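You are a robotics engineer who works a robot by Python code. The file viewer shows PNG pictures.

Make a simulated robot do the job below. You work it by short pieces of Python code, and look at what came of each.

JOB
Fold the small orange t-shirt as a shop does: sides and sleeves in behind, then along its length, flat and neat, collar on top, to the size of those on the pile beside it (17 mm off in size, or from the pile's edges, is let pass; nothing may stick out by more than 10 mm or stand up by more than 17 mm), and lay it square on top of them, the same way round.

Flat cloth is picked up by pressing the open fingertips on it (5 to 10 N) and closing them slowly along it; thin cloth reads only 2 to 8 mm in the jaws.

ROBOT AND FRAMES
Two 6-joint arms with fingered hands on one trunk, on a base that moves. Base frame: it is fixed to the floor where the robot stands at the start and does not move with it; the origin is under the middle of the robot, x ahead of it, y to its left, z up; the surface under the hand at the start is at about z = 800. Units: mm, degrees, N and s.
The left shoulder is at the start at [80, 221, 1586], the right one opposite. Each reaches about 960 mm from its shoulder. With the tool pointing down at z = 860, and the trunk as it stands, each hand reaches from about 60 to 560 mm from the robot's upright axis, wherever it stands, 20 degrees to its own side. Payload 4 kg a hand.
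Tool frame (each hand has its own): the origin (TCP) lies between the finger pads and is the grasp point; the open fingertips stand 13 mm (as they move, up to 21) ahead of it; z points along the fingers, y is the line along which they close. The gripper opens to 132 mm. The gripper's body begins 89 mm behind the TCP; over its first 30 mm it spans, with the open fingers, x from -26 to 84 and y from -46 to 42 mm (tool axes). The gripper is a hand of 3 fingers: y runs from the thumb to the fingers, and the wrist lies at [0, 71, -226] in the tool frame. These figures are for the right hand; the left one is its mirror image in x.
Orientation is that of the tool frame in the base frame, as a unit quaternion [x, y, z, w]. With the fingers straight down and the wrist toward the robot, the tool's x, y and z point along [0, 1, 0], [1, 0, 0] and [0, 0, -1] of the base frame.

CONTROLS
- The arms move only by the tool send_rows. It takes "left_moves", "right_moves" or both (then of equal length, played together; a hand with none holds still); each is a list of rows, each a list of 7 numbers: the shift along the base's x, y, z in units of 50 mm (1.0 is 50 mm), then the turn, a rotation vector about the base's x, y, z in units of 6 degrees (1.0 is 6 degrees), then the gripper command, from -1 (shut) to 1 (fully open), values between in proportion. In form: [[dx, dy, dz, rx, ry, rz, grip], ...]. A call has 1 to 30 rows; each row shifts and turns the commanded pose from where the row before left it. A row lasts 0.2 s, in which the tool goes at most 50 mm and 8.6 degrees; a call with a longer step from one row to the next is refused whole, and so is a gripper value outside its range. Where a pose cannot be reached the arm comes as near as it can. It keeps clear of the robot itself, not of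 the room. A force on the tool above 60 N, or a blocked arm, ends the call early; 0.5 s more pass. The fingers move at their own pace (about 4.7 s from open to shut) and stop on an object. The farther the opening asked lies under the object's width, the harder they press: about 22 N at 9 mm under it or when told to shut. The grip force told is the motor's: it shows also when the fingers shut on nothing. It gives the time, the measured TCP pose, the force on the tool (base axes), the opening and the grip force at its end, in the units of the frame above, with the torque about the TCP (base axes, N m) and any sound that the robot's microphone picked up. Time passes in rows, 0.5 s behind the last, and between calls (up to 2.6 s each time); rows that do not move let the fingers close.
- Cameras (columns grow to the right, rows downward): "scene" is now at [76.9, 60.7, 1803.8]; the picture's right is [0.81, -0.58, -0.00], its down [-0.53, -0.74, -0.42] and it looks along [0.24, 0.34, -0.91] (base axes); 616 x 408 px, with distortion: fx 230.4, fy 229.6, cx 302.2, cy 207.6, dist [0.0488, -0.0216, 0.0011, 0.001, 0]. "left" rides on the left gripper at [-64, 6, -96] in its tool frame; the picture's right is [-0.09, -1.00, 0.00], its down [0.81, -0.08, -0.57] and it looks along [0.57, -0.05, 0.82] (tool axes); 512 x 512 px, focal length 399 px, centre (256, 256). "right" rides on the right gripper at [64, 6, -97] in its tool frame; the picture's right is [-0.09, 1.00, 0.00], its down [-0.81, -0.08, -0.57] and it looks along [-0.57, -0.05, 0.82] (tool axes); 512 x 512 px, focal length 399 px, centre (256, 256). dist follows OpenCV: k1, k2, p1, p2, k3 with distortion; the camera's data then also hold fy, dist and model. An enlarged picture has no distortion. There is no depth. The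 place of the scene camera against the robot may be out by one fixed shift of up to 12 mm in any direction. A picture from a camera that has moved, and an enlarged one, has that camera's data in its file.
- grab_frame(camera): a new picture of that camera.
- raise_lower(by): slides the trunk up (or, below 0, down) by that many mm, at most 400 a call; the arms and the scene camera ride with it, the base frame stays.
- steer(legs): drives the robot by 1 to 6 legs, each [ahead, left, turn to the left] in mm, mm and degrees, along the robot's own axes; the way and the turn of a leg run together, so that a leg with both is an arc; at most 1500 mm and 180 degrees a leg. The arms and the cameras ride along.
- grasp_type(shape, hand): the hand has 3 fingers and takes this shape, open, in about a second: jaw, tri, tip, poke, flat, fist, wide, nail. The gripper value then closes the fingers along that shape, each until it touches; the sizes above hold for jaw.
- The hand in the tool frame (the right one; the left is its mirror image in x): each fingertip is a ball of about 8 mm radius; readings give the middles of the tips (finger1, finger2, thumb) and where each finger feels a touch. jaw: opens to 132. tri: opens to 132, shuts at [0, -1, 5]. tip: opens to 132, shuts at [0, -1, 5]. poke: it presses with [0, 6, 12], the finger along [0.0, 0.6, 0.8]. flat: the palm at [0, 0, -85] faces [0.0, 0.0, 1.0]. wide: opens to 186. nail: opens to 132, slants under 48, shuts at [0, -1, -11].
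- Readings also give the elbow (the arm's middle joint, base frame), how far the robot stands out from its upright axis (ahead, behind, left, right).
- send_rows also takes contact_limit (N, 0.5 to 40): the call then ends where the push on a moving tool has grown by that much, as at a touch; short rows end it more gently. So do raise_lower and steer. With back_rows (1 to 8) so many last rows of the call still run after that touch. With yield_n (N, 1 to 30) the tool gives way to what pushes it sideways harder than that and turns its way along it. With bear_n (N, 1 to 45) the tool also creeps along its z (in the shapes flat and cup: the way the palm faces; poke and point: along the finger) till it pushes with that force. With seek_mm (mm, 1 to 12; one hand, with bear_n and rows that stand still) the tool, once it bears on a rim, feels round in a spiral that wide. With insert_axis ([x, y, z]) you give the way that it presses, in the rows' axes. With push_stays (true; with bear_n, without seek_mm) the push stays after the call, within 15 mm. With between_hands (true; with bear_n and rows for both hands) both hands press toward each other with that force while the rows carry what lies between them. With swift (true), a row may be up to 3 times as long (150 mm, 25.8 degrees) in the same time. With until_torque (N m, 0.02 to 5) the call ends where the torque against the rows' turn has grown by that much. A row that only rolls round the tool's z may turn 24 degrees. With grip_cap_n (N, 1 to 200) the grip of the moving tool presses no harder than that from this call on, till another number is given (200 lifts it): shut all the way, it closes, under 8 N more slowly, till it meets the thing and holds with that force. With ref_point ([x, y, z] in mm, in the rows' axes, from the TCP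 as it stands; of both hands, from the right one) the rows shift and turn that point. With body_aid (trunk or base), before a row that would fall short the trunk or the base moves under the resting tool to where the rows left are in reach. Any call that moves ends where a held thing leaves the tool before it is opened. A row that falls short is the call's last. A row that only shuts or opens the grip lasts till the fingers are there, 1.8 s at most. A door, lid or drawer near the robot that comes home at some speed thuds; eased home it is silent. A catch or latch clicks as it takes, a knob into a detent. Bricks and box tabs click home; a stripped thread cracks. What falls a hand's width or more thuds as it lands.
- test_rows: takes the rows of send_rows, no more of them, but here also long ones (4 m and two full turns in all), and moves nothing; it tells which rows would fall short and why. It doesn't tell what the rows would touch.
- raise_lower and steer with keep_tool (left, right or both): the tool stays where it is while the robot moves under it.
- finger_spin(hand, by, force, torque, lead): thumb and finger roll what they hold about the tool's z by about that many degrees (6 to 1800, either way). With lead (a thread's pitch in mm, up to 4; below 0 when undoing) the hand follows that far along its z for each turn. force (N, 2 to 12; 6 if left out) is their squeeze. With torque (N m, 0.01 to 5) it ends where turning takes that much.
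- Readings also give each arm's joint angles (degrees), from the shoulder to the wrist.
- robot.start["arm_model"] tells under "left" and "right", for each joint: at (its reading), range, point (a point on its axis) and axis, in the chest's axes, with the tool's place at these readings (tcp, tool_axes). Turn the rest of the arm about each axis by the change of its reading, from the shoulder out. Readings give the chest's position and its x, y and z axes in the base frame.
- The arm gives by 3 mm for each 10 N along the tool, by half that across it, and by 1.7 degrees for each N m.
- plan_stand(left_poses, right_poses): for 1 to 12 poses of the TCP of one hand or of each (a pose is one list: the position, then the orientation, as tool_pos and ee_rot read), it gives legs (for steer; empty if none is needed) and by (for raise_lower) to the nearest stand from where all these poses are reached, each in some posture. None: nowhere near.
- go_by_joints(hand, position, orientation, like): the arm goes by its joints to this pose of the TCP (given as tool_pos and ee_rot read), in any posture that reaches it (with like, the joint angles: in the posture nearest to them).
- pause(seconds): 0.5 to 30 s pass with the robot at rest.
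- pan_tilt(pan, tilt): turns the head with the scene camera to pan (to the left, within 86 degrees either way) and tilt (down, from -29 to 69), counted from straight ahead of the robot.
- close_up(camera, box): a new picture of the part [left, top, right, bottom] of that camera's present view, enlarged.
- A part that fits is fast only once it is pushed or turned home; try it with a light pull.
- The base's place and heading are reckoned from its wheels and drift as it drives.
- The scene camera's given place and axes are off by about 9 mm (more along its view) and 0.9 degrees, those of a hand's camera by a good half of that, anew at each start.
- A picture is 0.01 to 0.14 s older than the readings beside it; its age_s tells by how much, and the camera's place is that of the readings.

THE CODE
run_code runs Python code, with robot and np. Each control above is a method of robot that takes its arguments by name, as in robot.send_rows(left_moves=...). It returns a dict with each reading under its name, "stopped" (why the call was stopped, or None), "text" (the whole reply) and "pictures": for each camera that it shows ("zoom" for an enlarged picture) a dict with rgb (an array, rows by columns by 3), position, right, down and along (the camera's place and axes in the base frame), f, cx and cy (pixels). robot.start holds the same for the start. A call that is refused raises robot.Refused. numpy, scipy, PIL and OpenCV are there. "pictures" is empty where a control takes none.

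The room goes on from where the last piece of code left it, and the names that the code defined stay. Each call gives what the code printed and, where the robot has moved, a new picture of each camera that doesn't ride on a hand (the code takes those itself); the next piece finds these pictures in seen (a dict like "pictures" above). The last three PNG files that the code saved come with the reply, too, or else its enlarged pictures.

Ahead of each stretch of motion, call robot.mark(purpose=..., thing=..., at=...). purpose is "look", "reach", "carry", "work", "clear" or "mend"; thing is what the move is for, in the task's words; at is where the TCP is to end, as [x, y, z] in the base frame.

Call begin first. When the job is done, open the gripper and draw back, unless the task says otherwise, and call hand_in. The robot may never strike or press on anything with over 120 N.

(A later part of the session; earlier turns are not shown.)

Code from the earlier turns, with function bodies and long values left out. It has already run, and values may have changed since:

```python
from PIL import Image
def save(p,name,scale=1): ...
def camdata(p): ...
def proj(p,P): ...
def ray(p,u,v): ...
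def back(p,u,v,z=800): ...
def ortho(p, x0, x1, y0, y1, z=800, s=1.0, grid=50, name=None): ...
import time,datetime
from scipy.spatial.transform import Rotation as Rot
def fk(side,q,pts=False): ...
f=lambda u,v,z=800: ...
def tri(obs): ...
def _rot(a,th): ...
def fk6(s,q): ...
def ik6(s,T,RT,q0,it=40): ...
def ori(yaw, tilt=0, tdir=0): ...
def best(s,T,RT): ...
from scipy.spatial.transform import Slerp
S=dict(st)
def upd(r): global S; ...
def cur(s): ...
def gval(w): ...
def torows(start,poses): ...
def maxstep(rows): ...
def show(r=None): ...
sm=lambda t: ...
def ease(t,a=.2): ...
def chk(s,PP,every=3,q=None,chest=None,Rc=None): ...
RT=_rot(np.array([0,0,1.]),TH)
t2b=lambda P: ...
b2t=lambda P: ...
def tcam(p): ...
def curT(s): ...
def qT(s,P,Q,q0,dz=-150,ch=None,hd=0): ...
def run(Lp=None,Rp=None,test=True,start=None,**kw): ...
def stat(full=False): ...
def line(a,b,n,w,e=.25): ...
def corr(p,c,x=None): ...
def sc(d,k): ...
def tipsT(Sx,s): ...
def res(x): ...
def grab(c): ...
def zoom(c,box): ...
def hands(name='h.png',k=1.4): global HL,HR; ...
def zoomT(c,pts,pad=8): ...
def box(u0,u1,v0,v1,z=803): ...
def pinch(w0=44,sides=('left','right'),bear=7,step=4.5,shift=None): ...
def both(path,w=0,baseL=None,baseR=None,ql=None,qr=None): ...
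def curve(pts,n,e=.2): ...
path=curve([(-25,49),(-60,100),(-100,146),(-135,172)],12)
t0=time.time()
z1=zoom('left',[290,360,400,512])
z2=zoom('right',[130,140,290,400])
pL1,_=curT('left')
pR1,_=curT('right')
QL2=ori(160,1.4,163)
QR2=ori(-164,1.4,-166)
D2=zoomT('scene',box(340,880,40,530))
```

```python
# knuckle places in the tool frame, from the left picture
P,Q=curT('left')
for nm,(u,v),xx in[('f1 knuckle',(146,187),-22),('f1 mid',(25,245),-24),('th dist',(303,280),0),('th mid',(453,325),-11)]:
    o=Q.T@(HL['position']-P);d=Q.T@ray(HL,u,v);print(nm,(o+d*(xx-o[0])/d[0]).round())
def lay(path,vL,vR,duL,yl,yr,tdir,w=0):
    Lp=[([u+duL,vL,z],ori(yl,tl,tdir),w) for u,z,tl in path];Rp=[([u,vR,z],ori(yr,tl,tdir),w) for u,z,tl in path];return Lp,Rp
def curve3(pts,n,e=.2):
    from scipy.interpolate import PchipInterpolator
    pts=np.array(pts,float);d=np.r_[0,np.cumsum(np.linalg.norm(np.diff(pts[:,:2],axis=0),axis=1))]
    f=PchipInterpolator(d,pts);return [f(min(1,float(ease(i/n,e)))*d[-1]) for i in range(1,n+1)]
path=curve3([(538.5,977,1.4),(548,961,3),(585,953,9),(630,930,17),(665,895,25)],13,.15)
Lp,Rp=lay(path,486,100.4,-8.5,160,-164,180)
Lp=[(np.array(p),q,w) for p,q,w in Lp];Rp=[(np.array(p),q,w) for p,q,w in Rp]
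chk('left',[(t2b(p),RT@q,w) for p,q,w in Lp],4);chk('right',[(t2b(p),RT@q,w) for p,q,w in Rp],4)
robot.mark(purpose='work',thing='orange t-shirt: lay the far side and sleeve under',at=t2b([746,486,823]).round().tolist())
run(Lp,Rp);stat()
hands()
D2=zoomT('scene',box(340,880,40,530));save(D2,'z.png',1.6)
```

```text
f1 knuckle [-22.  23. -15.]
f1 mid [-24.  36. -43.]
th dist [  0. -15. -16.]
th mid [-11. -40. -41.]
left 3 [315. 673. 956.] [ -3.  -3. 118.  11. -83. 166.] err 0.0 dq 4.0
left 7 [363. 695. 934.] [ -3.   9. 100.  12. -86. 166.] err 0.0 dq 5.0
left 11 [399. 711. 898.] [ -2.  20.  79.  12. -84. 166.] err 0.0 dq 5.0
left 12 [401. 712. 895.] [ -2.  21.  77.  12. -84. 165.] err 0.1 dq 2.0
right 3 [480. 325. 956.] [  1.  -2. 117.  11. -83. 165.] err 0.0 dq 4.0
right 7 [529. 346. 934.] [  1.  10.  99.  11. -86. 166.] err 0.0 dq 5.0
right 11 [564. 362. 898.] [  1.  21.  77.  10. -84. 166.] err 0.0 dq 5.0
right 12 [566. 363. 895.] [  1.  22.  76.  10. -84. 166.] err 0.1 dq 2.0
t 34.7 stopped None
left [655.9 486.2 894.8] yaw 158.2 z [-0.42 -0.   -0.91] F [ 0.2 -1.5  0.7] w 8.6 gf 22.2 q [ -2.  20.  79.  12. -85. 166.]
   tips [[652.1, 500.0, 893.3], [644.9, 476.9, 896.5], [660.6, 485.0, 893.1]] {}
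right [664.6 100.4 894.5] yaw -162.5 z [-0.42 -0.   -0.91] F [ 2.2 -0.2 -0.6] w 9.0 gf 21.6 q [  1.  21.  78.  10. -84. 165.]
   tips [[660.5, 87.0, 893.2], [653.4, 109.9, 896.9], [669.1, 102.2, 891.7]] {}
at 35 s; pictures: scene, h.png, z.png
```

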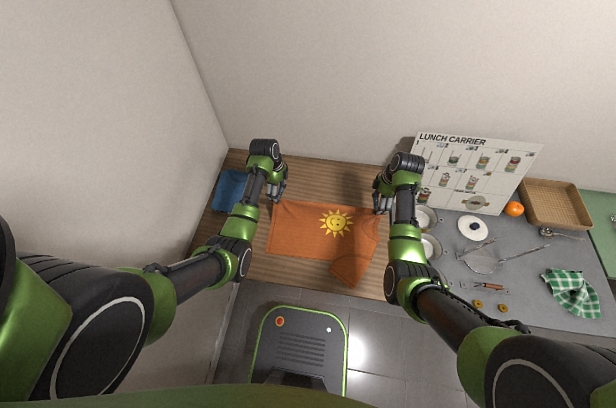

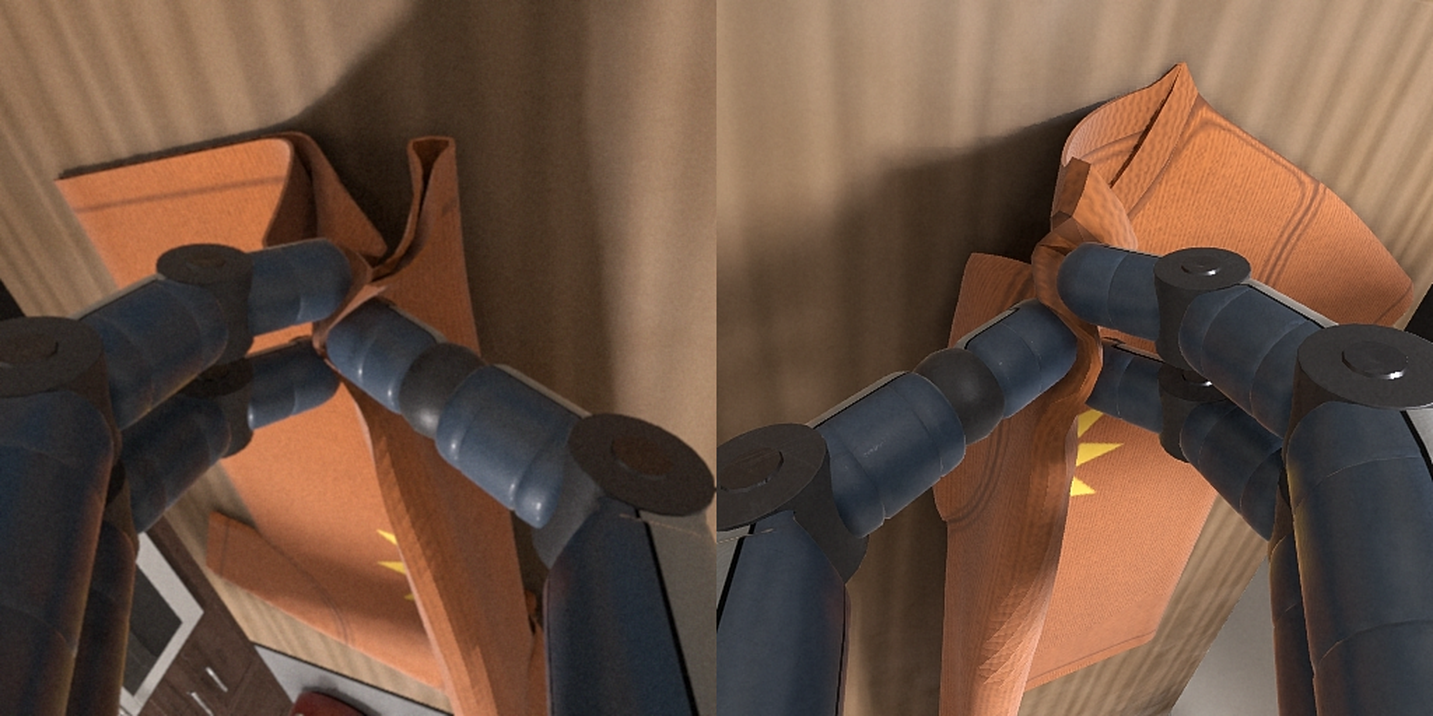

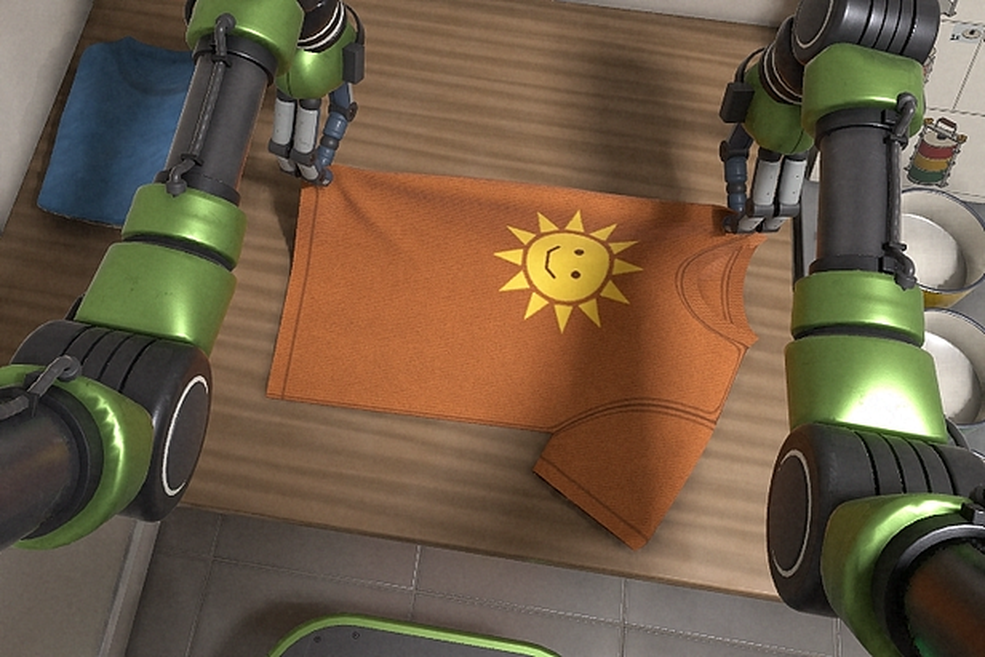

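```python
P,Q=curT('left')
for z in(850,840,830,820,810): X=back(HL,308,100,z);print(X.round(),np.linalg.norm(X-P).round())
for z in(830,815,805): print(back(HR,184,182,z).round(),back(HR,160,372,z).round())
z2=zoom('right',[130,100,330,420]);z1=zoom('left',[170,60,400,290])
Image.fromarray(np.hstack([z1['rgb'],z2['rgb']]).astype(np.uint8)).resize((1500,750),Image.LANCZOS).save('h.png')
```

```text
[665. 510. 850.] 52.0
[661. 507. 840.] 59.0
[657. 504. 830.] 67.0
[653. 502. 820.] 76.0
[650. 499. 810.] 86.0
[665. 112. 830.] [670. 235. 830.]
[660. 120. 815.] [666. 255. 815.]
[657. 125. 805.] [663. 268. 805.]
at 35 s; pictures: h.png
```

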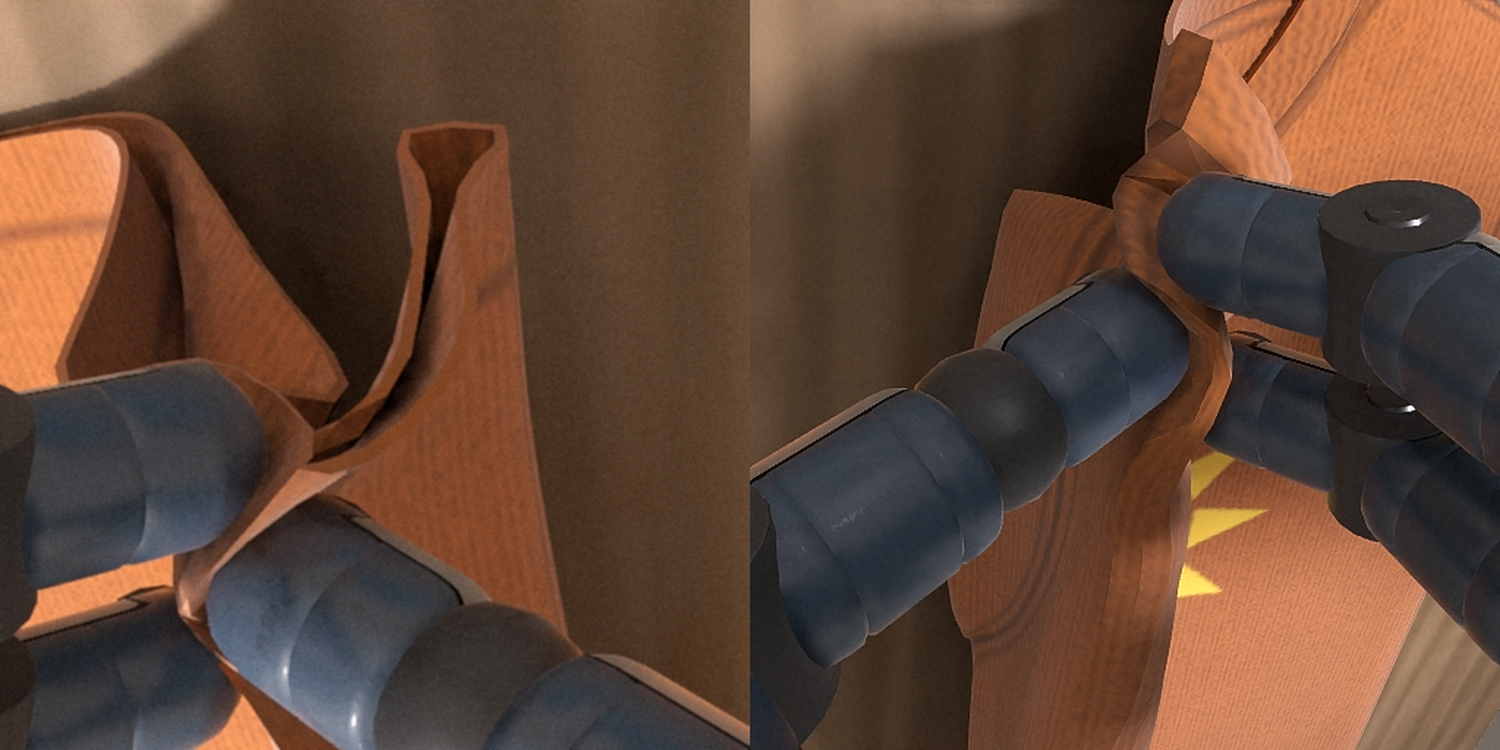

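```python
path=curve3([(665,895,25),(682,866,30),(706,854,30),(730,839,29),(750,826,26),(758,822,25)],13,.15)
Lp,Rp=lay(path,486,100.4,-8.5,160,-164,180)
run(Lp,Rp);stat()
hands()
D2=zoomT('scene',box(340,880,40,530));ortho(D2,330,900,20,560,z=805,s=1.7,name='o1.png')
```

```text
right hand would fall short: row 12 (row 12: the arm is stretched; short by 9.0 mm and 1.0 degrees; the last pose is in reach with the trunk moved by -150.0 mm; with body_aid the robot looks for a place from which the rows are in reach)
left fingertips at the last pose, as now bent (base frame): [[477.0, 760.0, 821.0], [480.0, 737.0, 824.0], [491.0, 749.0, 820.0]]
right fingertips at the last pose, as now bent (base frame): [[652.0, 387.0, 821.0], [637.0, 405.0, 825.0], [655.0, 405.0, 819.0]]
Traceback (most recent call last):
  File "code25", line 4, in <module>
    run(Lp,Rp);stat()
    ~~~^^^^^^^
  File "code14", line 12, in run
    if 'fall short' in t['text']: print(t['text']);raise RuntimeError('short')
                                                   ^^^^^^^^^^^^^^^^^^^^^^^^^^^
RuntimeError: short
at 35 s; pictures: scene
```

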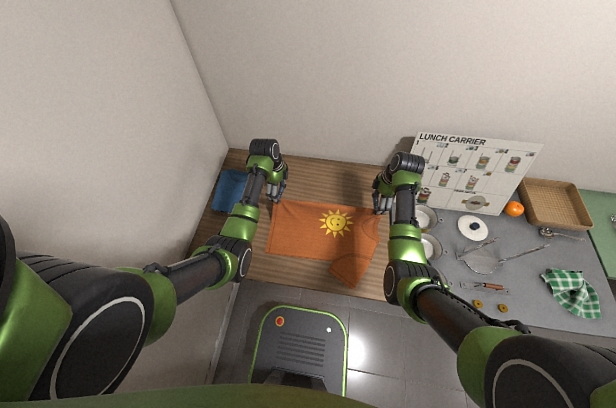

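```python
path=curve3([(665,895,25),(682,866,29),(706,854,27),(730,839,22),(750,826,16),(757,822,14)],13,.15)
Lp,Rp=lay(path,486,100.4,-8.5,160,-164,180)
run(Lp,Rp);stat()
hands()
D2=zoomT('scene',box(340,880,40,530));ortho(D2,330,900,20,560,z=805,s=1.7,name='o1.png')
```

```text
t 38.3 stopped None
left [748.6 486.3 821.7] yaw 159.4 z [-0.24  0.   -0.97] F [ 0.1 -1.2  0.5] w 8.6 gf 22.1 q [ -2.  30.  51.  14. -57. 158.]
   tips [[745.2, 500.2, 819.6], [737.5, 477.1, 821.3], [753.6, 485.1, 820.9]] {}
right [757.2 100.1 821.9] yaw -163.3 z [-0.24 -0.   -0.97] F [ 1.4 -0.3  0.1] w 9.0 gf 21.6 q [  1.  32.  48.  13. -56. 159.]
   tips [[753.4, 86.7, 819.9], [745.7, 109.6, 822.2], [762.1, 102.0, 819.9]] {}
at 38 s; pictures: scene, h.png, o1.png
```

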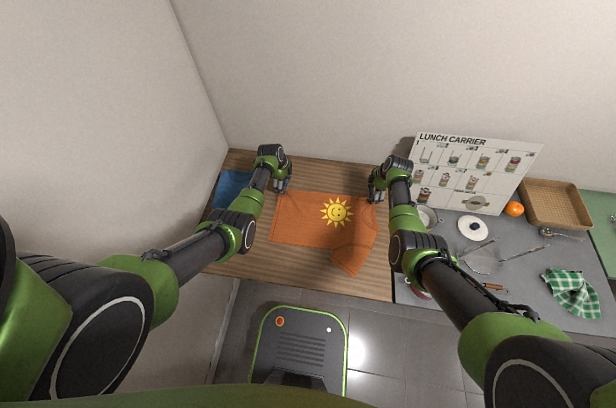

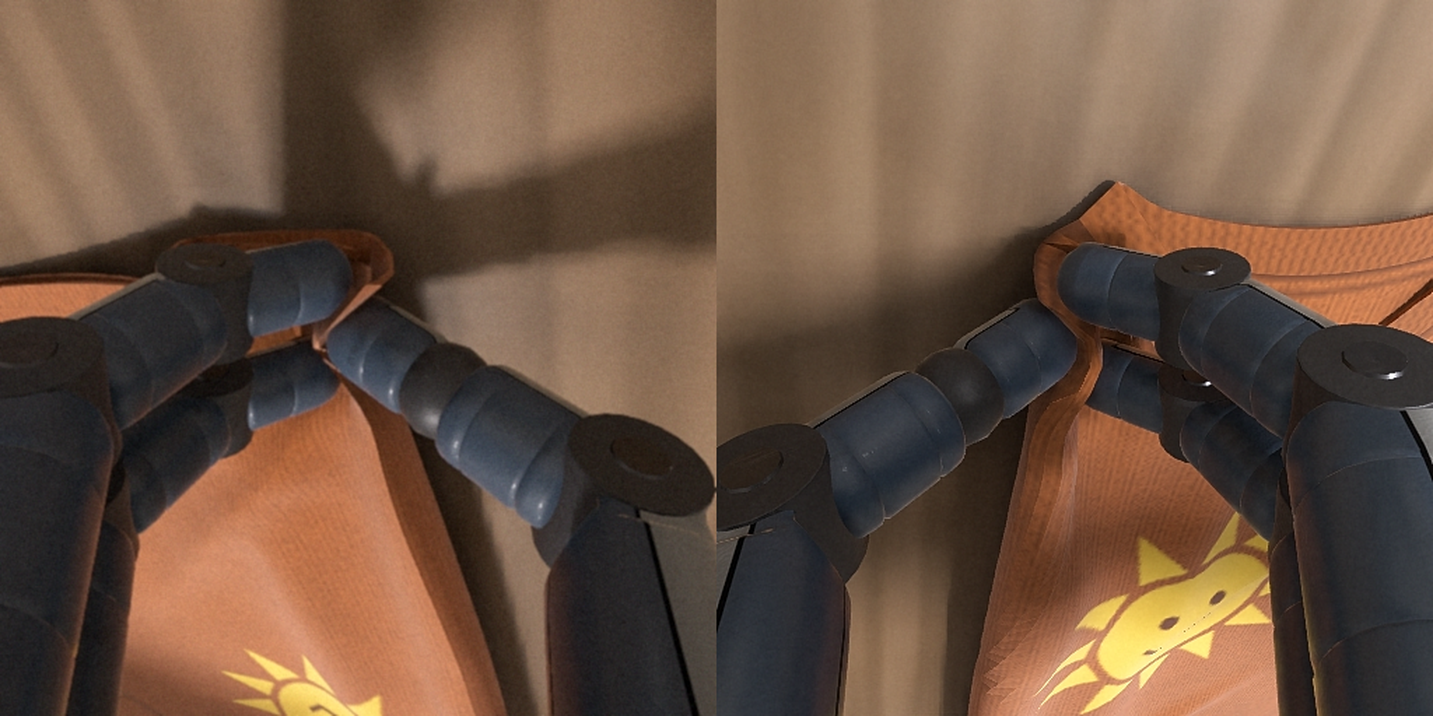

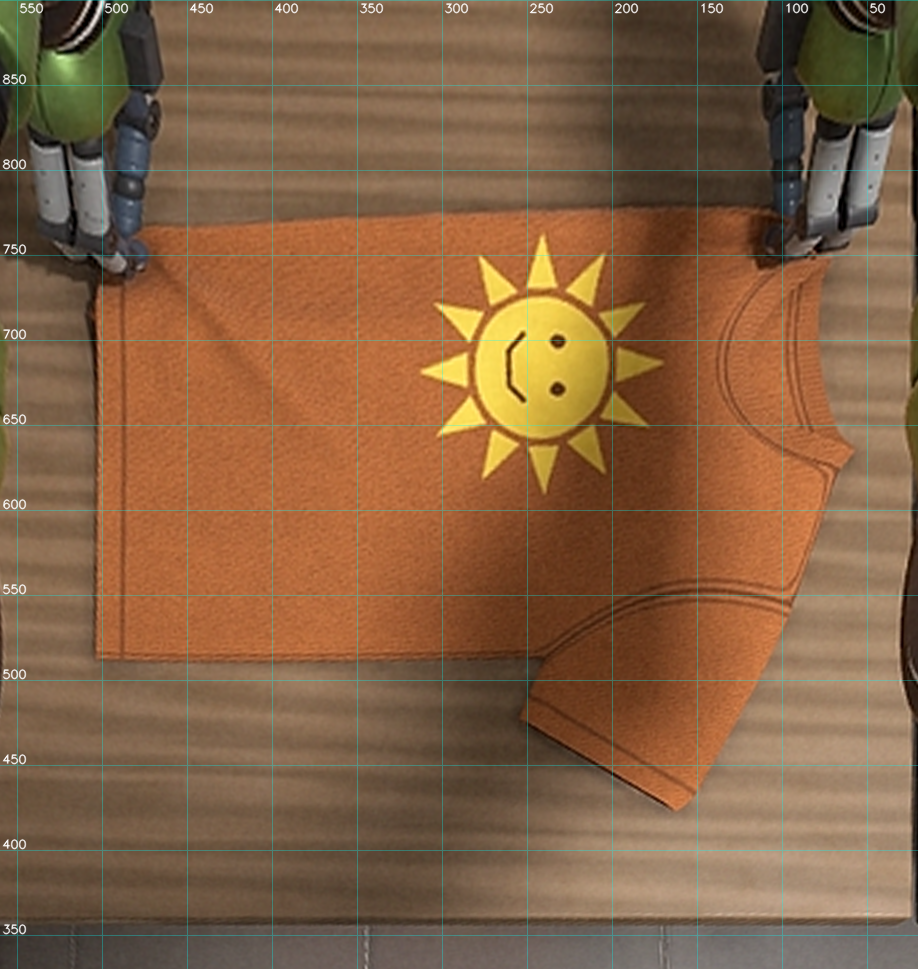

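```python
pl_,ql_=curT('left');pr_,qr_=curT('right')
robot.mark(purpose='clear',thing='orange t-shirt',at=t2b(pl_+[0,0,50]).round().tolist())
rel=[(0,0,44),(1,1,44),(2,2,44),(3,3,44),(3,4,44),(3,5,44),(3,7,44),(2,14,44),(0,26,44),(-4,38,44),(-8,46,44)]
Lp=[(pl_+[du,0,dz],ql_,w) for du,dz,w in rel];Rp=[(pr_+[du,0,dz],qr_,w) for du,dz,w in rel]
run(Lp,Rp);stat()
hands()
D2=zoomT('scene',box(400,820,40,530));ortho(D2,400,850,20,560,z=806,s=1.9,name='o1.png')
```

```text
t 41.9 stopped None
left [740.9 485.7 867.5] yaw 159.4 z [-0.24  0.   -0.97] F [ 0.6 -0.6 -0.1] w 44.4 gf 0.1 q [ -2.  27.  64.  13. -66. 161.]
   tips [[716.2, 507.5, 868.6], [708.4, 484.7, 870.5], [768.7, 475.1, 856.8]] {}
right [749.3 100.1 868.2] yaw -163.3 z [-0.24 -0.   -0.97] F [ 2.  -0.8 -0.6] w 43.4 gf 0.1 q [  1.  28.  62.  12. -66. 162.]
   tips [[722.9, 80.1, 869.9], [717.1, 103.3, 870.1], [776.8, 108.4, 857.4]] {}
at 42 s; pictures: scene, h.png, o1.png
```

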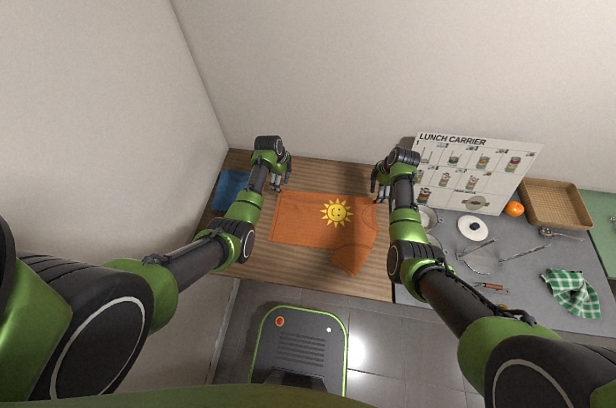

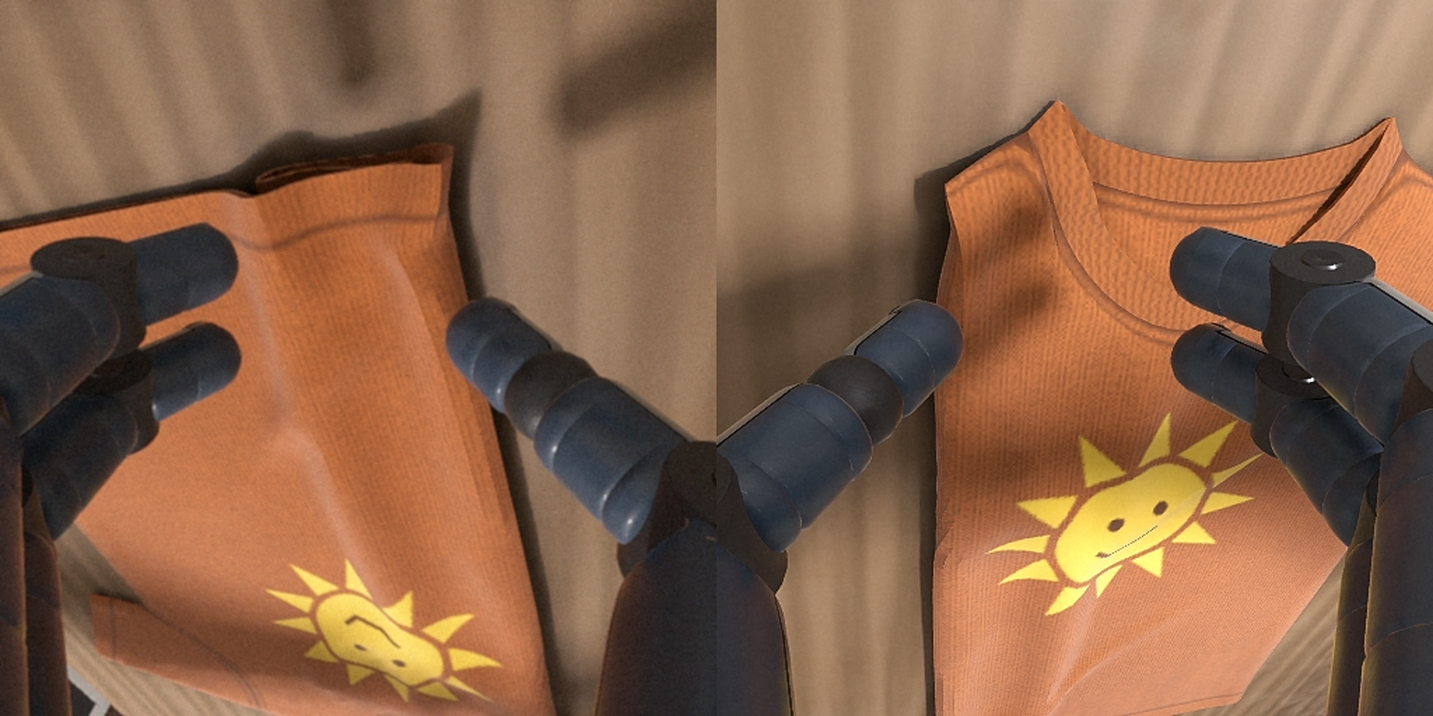

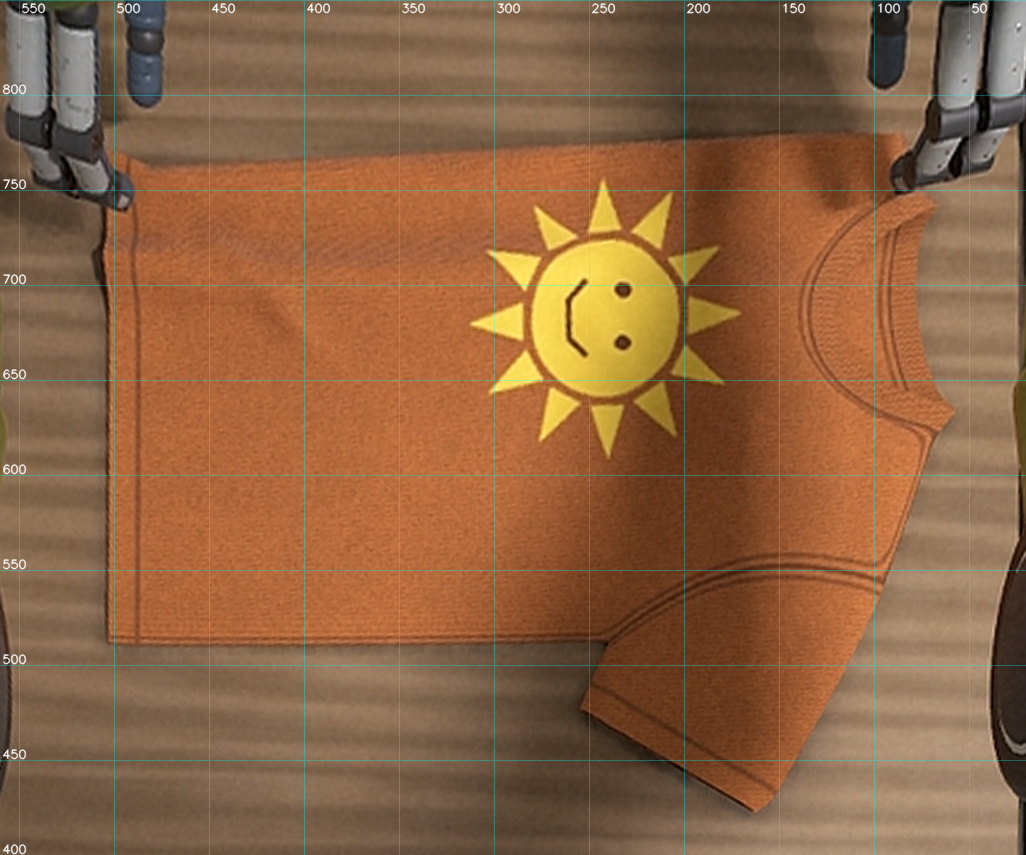

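```python
def oinv(px,py,x1,y1,s,z): return np.array([x1-(py+.5)/s,y1-(px+.5)/s,z])
Rr_=[(1168,413),(1236,420),(1259,455),(1253,498),(1213,543),(1160,578),(1098,595),(1047,614),(1000,583),(987,551),(1014,501),(1081,437),(1116,524),(1160,508)]
So=[(742,313),(724,383),(677,437),(608,459),(539,441),(489,393),(470,324),(486,250),(534,205),(603,178),(670,192),(720,248),(623,289),(622,342)]
for (a,b),(c,d) in zip(Rr_,So):
    X=oinv(c,d,850,560,1.9,806);uv=proj(D2,X)
    P,e=tri([(HR,(a+.5)/1.4-.5-512,(b+.5)/1.4-.5),(D2,*uv)]);print(P.round(1),e)
z2=zoom('right',[130,250,430,512]);z1=zoom('left',[130,300,420,512])
Image.fromarray(np.hstack([z1['rgb'],z2['rgb']]).astype(np.uint8)).resize((1500,750),Image.LANCZOS).save('h.png')
z3=zoom('left',[150,70,350,200]);save(z3,'z.png',1.6)
```

```text
[681.9 170.9 812.8] [np.float64(0.7), np.float64(0.7)]
[646.5 179.4 809.6] [np.float64(0.1), np.float64(0.1)]
[620.9 204.6 805.9] [np.float64(1.6), np.float64(1.6)]
[609.3 239.8 803.9] [np.float64(0.3), np.float64(0.3)]
[619.1 276.2 803.3] [np.float64(0.4), np.float64(0.4)]
[643.8 302.5 804.4] [np.float64(0.2), np.float64(0.2)]
[679.2 312.  804.8] [np.float64(0.7), np.float64(0.7)]
[711.7 303.9 816. ] [np.float64(0.7), np.float64(0.7)]
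[737.8 278.7 811.5] [np.float64(0.8), np.float64(0.8)]
[747.9 243.2 817.9] [np.float64(0.8), np.float64(0.8)]
[740.2 209.  819.9] [np.float64(0.0), np.float64(0.0)]
[715.7 182.2 812.9] [np.float64(0.5), np.float64(0.5)]
[691.2 233.  817.4] [np.float64(0.2), np.float64(0.2)]
[667.1 232.8 810.9] [np.float64(0.2), np.float64(0.2)]
at 42 s; pictures: h.png, z.png
```

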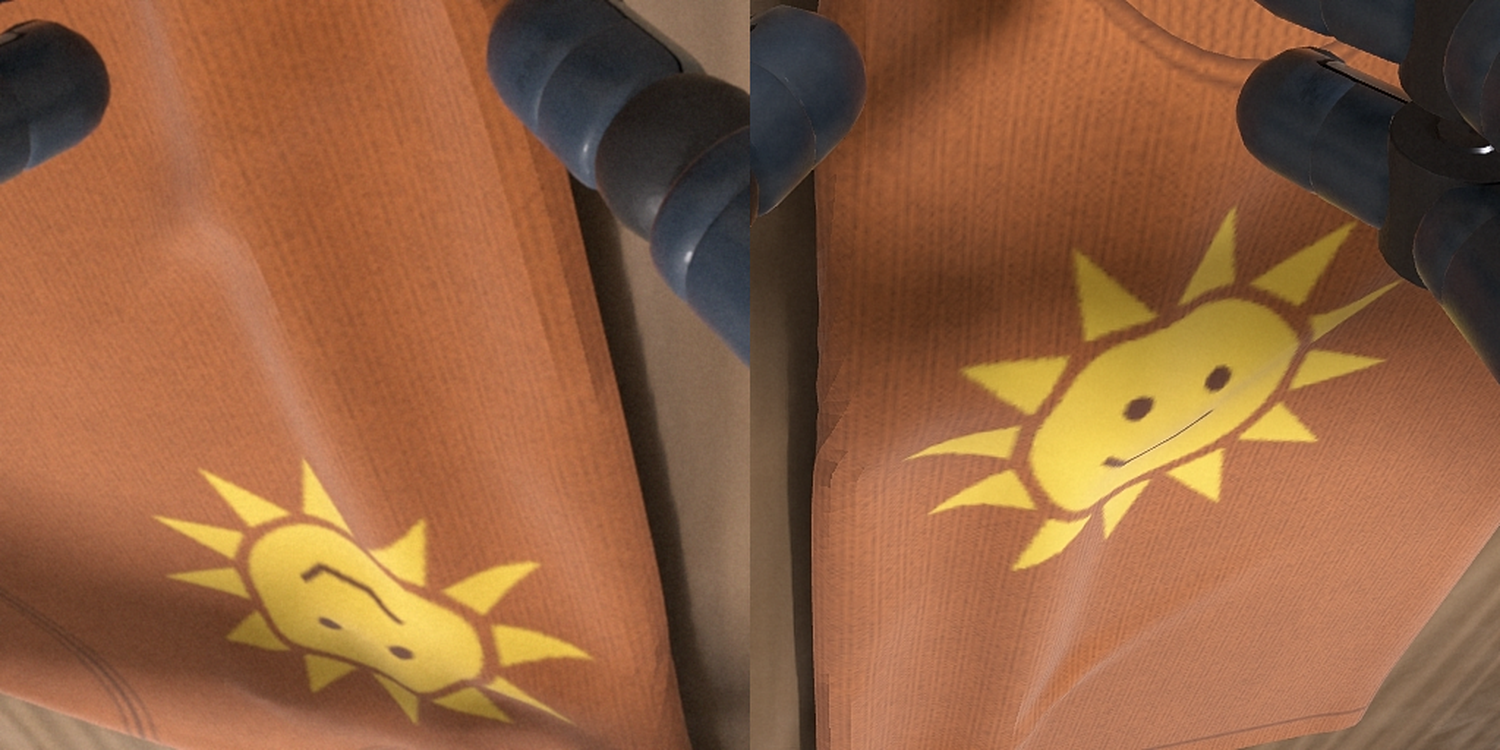

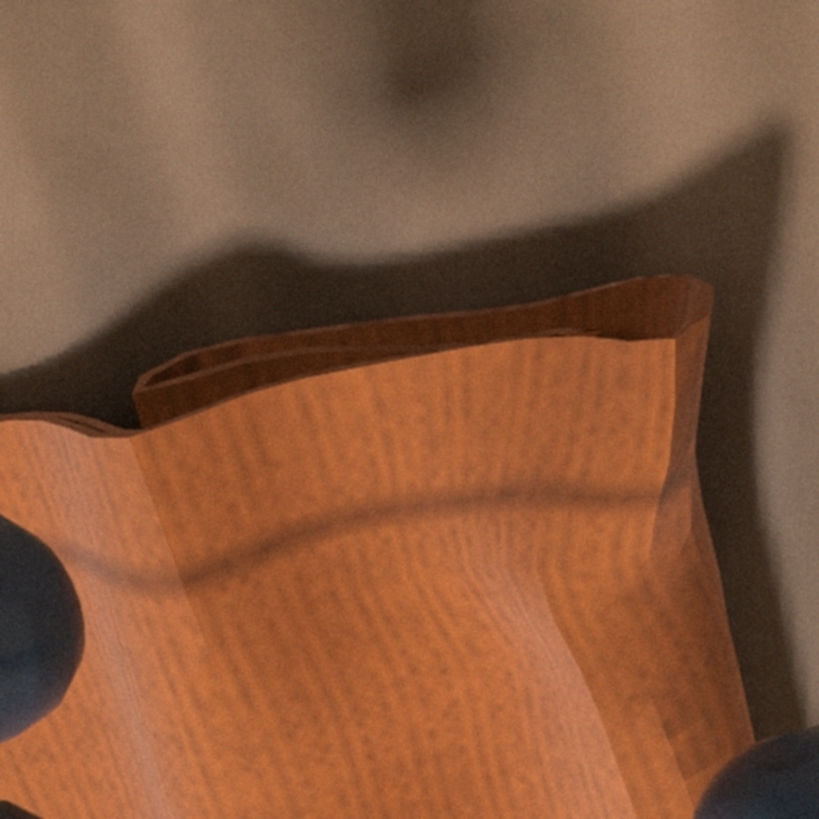

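```python
chestT=b2t(S['chest position'])
for s,v,sg,du in(('left',484,1,-9),('right',103,-1,0)):
    for u,z,tl in((586,815,0),(609,815,0),(650,900,15),(780,977,35),(700,920,35),(660,862,33),(605,822,15)):
        o=[]
        for yaw in(163,166,169,172):
            q,e,_=qT(s,[u+du,v,z],ori(sg*yaw,tl,0),[0,20,60,20,-40,140],0);o.append((yaw,int(q[3]),int(q[4]),int(q[5]),round(e)))
        print(s,u,z,tl,q[:3].round(),o)
QL=ori(165,1.4,165);QR=ori(-168,1.4,-168)
def via(a,b,mid,n,w,e=.25):
    from scipy.interpolate import PchipInterpolator
    pts=np.array([a[0],*mid,b[0]],float);d=np.r_[0,np.cumsum(np.linalg.norm(np.diff(pts,axis=0),axis=1))];f=PchipInterpolator(d,pts)
    sl=Slerp([0,1],Rot.from_matrix([a[1],b[1]]))
    ks=[min(1,float(ease(i/n,e))) for i in range(1,n+1)]
    return [(f(k*d[-1]),sl(k).as_matrix(),w) for k in ks]
robot.mark(purpose='reach',thing='orange t-shirt, near fold line at hem and shoulder',at=t2b([577,484,815]).round().tolist())
run(via(curT('left'),([577,482,823],QL),[[620,483,860],[582,482,840]],9,44),via(curT('right'),([586,104,823],QR),[[629,103,860],[591,104,840]],9,44));stat()
hands()
```

```text
left 586 815 0 [-7. -8. 98.] [(163, 10, -50, 163, 0), (166, 7, -50, 168, 0), (169, 4, -49, 172, 5), (172, 1, -49, 172, 23)]
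left 609 815 0 [-6. -5. 95.] [(163, 10, -51, 163, 0), (166, 7, -50, 168, 0), (169, 4, -50, 172, 3), (172, 1, -49, 172, 21)]
left 650 900 15 [ -6.  -7. 107.] [(163, 10, -46, 162, 0), (166, 6, -45, 167, 0), (169, 3, -45, 172, 2), (172, 0, -44, 172, 21)]
left 780 977 35 [-5.  3. 99.] [(163, 14, -29, 154, 0), (166, 10, -28, 161, 0), (169, 5, -28, 168, 0), (172, 0, -27, 172, 12)]
left 700 920 35 [ -7.  -9. 103.] [(163, 18, -21, 151, 0), (166, 11, -19, 159, 0), (169, 4, -19, 169, 0), (172, -3, -19, 172, 27)]
left 660 862 33 [ -7. -13.  98.] [(163, 24, -14, 144, 0), (166, 15, -12, 156, 0), (169, 3, -12, 169, 0), (172, -8, -12, 172, 48)]
left 605 822 15 [ -7. -13.  99.] [(163, 12, -32, 159, 0), (166, 7, -31, 165, 0), (169, 3, -31, 172, 3), (172, -1, -31, 172, 29)]
right 586 815 0 [-1. -7. 97.] [(163, 14, -52, 156, 0), (166, 11, -51, 161, 0), (169, 8, -50, 165, 0), (172, 5, -50, 170, 0)]
right 609 815 0 [-1. -4. 94.] [(163, 14, -52, 156, 0), (166, 11, -51, 161, 0), (169, 8, -50, 165, 0), (172, 6, -50, 170, 0)]
right 650 900 15 [ -1.  -6. 106.] [(163, 15, -47, 155, 0), (166, 12, -46, 159, 0), (169, 9, -45, 164, 0), (172, 6, -45, 169, 0)]
right 780 977 35 [-1.  5. 98.] [(163, 23, -31, 146, 0), (166, 19, -29, 152, 0), (169, 14, -28, 158, 0), (172, 9, -28, 165, 0)]
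right 700 920 35 [ -1.  -8. 102.] [(163, 31, -23, 137, 0), (166, 25, -22, 144, 0), (169, 19, -20, 152, 0), (172, 13, -19, 161, 0)]
right 660 862 33 [ -1. -12.  97.] [(163, 42, -18, 125, 0), (166, 36, -16, 133, 0), (169, 29, -14, 143, 0), (172, 19, -12, 154, 0)]
right 605 822 15 [ -1. -12.  99.] [(163, 21, -34, 148, 0), (166, 17, -33, 154, 0), (169, 12, -32, 160, 0), (172, 8, -31, 167, 0)]
t 44.2 stopped None
left [576.1 482.4 823.4] yaw 164.8 z [-0.03  0.   -1.  ] F [ 0.3 -0.3  0.6] w 44.4 gf 0.1 q [ -6.  -7.  99.   8. -54. 168.]
   tips [[549.9, 502.0, 819.4], [543.8, 478.6, 819.6], [606.3, 474.4, 818.7]] {}
right [585.5 103.3 823.3] yaw -168.2 z [-0.02 -0.   -1.  ] F [ 0.4  0.  -0.3] w 43.4 gf 0.0 q [  0.  -7.  98.   9. -54. 165.]
   tips [[558.0, 85.4, 819.3], [554.1, 108.9, 818.0], [615.3, 109.3, 818.8]] {}
at 44 s; pictures: scene, h.png
```

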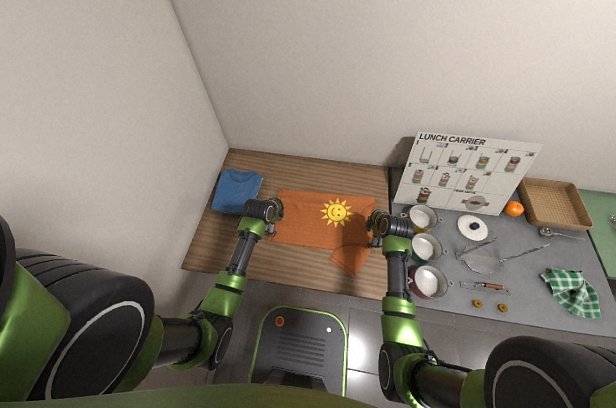

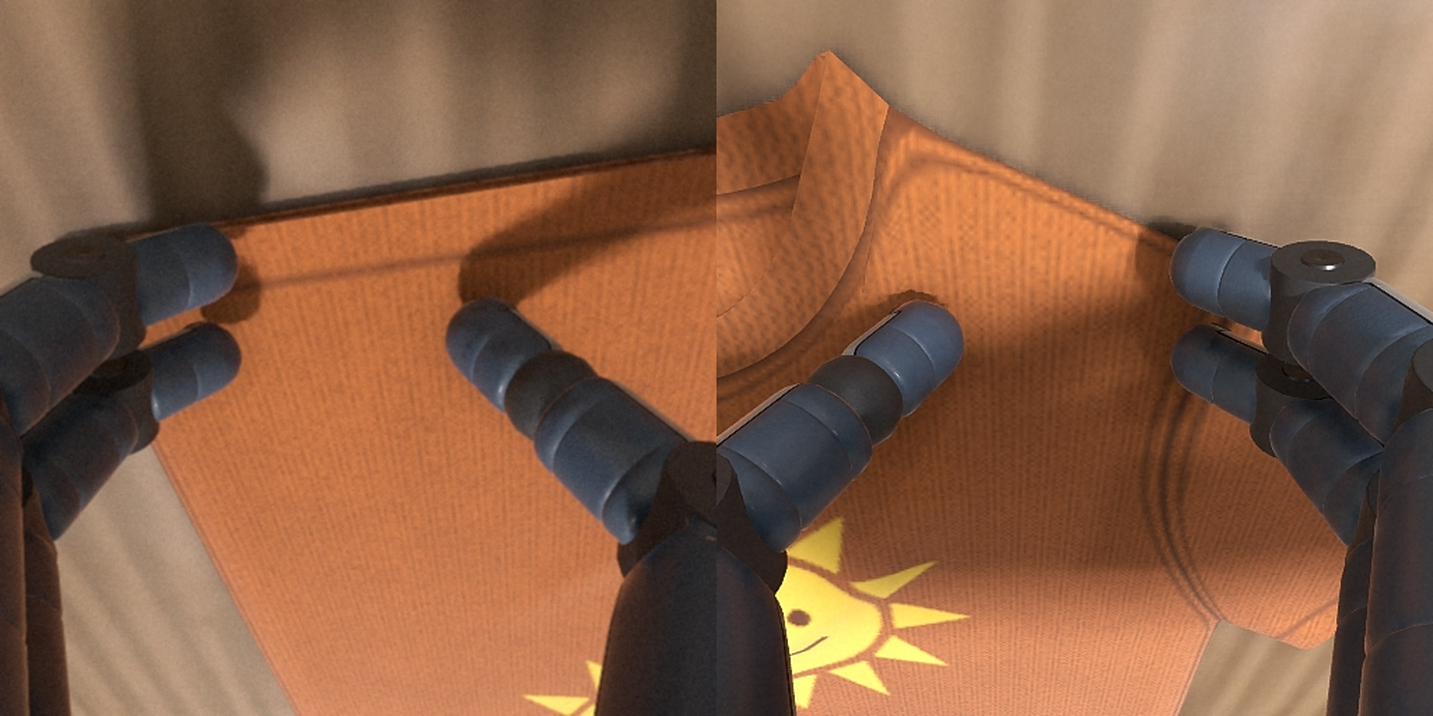

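```python
f=lambda H,a,b,z=803,off=0: back(H,(a+.5)/1.4-.5-off,(b+.5)/1.4-.5,z).round(1)
print('hem',f(HL,240,222),f(HL,600,167),'side',f(HL,160,450),f(HL,290,700))
print('shoulder',f(HR,1150,228,off=512),f(HR,1000,155,off=512),'collar tip',f(HR,829,52,off=512))
QL=ori(166,1.0,166);QR=ori(-171,0.5,-171)
run(line(curT('left'),([577.5,479,818.5],QL),2,44),line(curT('right'),([586,113,818.5],QR),2,44))
z=[[0,0,0,0,0,0,gval(44)]]*4
upd(robot.send_rows(left_moves=z,right_moves=z,bear_n=7));stat()
hands()
```

```text
hem [556.  502.5 803. ] [632.2 502.3 803. ] side [513.1 439.1 803. ] [514.4 281.9 803. ]
shoulder [569.   85.1 803. ] [602.5  72.6 803. ] collar tip [634.4  57.1 803. ]
t 46.4 stopped None
left [578.3 479.1 816.1] yaw 165.9 z [-0.01  0.   -1.  ] F [-0.9 -0.   7.7] w 44.2 gf 0.1 q [ -7.  -8.  98.   6. -51. 170.]
   tips [[551.9, 498.2, 811.5], [546.3, 474.7, 811.5], [608.8, 471.6, 812.1]] {}
right [586.3 113.5 815.1] yaw -170.9 z [-0.01 -0.   -1.  ] F [ 0.3 -0.3  6.6] w 44.4 gf 0.2 q [ -2.  -7.  97.   6. -51. 171.]
   tips [[558.0, 96.9, 810.5], [554.8, 120.7, 809.8], [616.4, 118.1, 811.2]] {}
at 46 s; pictures: scene, h.png
```

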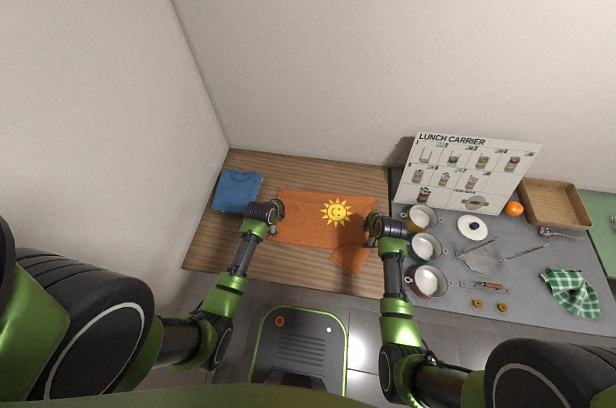

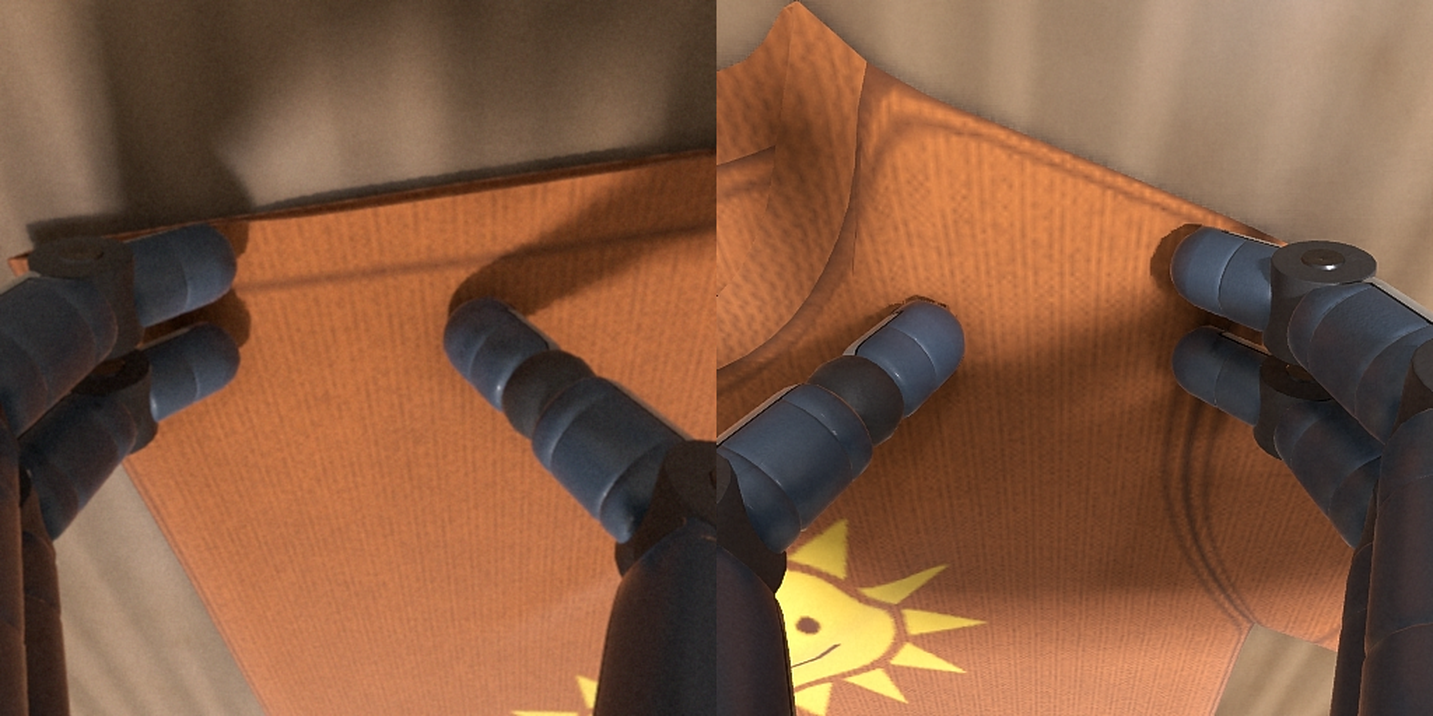

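```python
def pinch2(sh,w0=44,step=4.5,bear=7,sides=('left','right')):
    ws=list(np.arange(w0-step,10,-step));n=len(ws)+2;ws=ws+[0]*5
    a={}
    for s in sides:
        d=t2b(sh[s])/n/50
        a[s+'_moves']=[[*map(float,d if i<n else 0*d),0,0,0,gval(w)] for i,w in enumerate(ws)]
    return upd(robot.send_rows(**a,bear_n=bear))
robot.mark(purpose='work',thing='orange t-shirt: pinch the near fold line',at=t2b([600,479,813]).round().tolist())
pinch2({'left':[22,0,0],'right':[22,0,0]});stat()
hands()
D2=zoomT('scene',box(400,820,40,530));ortho(D2,400,850,20,560,z=806,s=1.9,name='o1.png')
z1=zoom('left',[100,100,380,330]);z2=zoom('right',[150,110,380,330])
Image.fromarray(np.hstack([z1['rgb'],z2['rgb']]).astype(np.uint8)).resize((1500,750),Image.LANCZOS).save('h2.png')
```

```text
t 49.0 stopped None
left [599.3 478.8 813.3] yaw 165.9 z [-0.01  0.   -1.  ] F [-2.6 -0.6  6.7] w 11.9 gf 22.0 q [ -6.  -4.  94.   6. -51. 170.]
   tips [[594.1, 492.3, 811.3], [586.3, 469.5, 809.8], [607.4, 476.6, 812.8]] {}
right [607.6 114.2 812.4] yaw -170.8 z [-0.01 -0.   -1.  ] F [-1.6 -0.1  7.4] w 10.6 gf 21.8 q [ -2.  -3.  93.   6. -50. 171.]
   tips [[601.2, 101.5, 810.2], [597.6, 124.8, 810.3], [614.0, 115.7, 812.5]] {}
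at 49 s; pictures: scene, h.png, o1.png, h2.png
```

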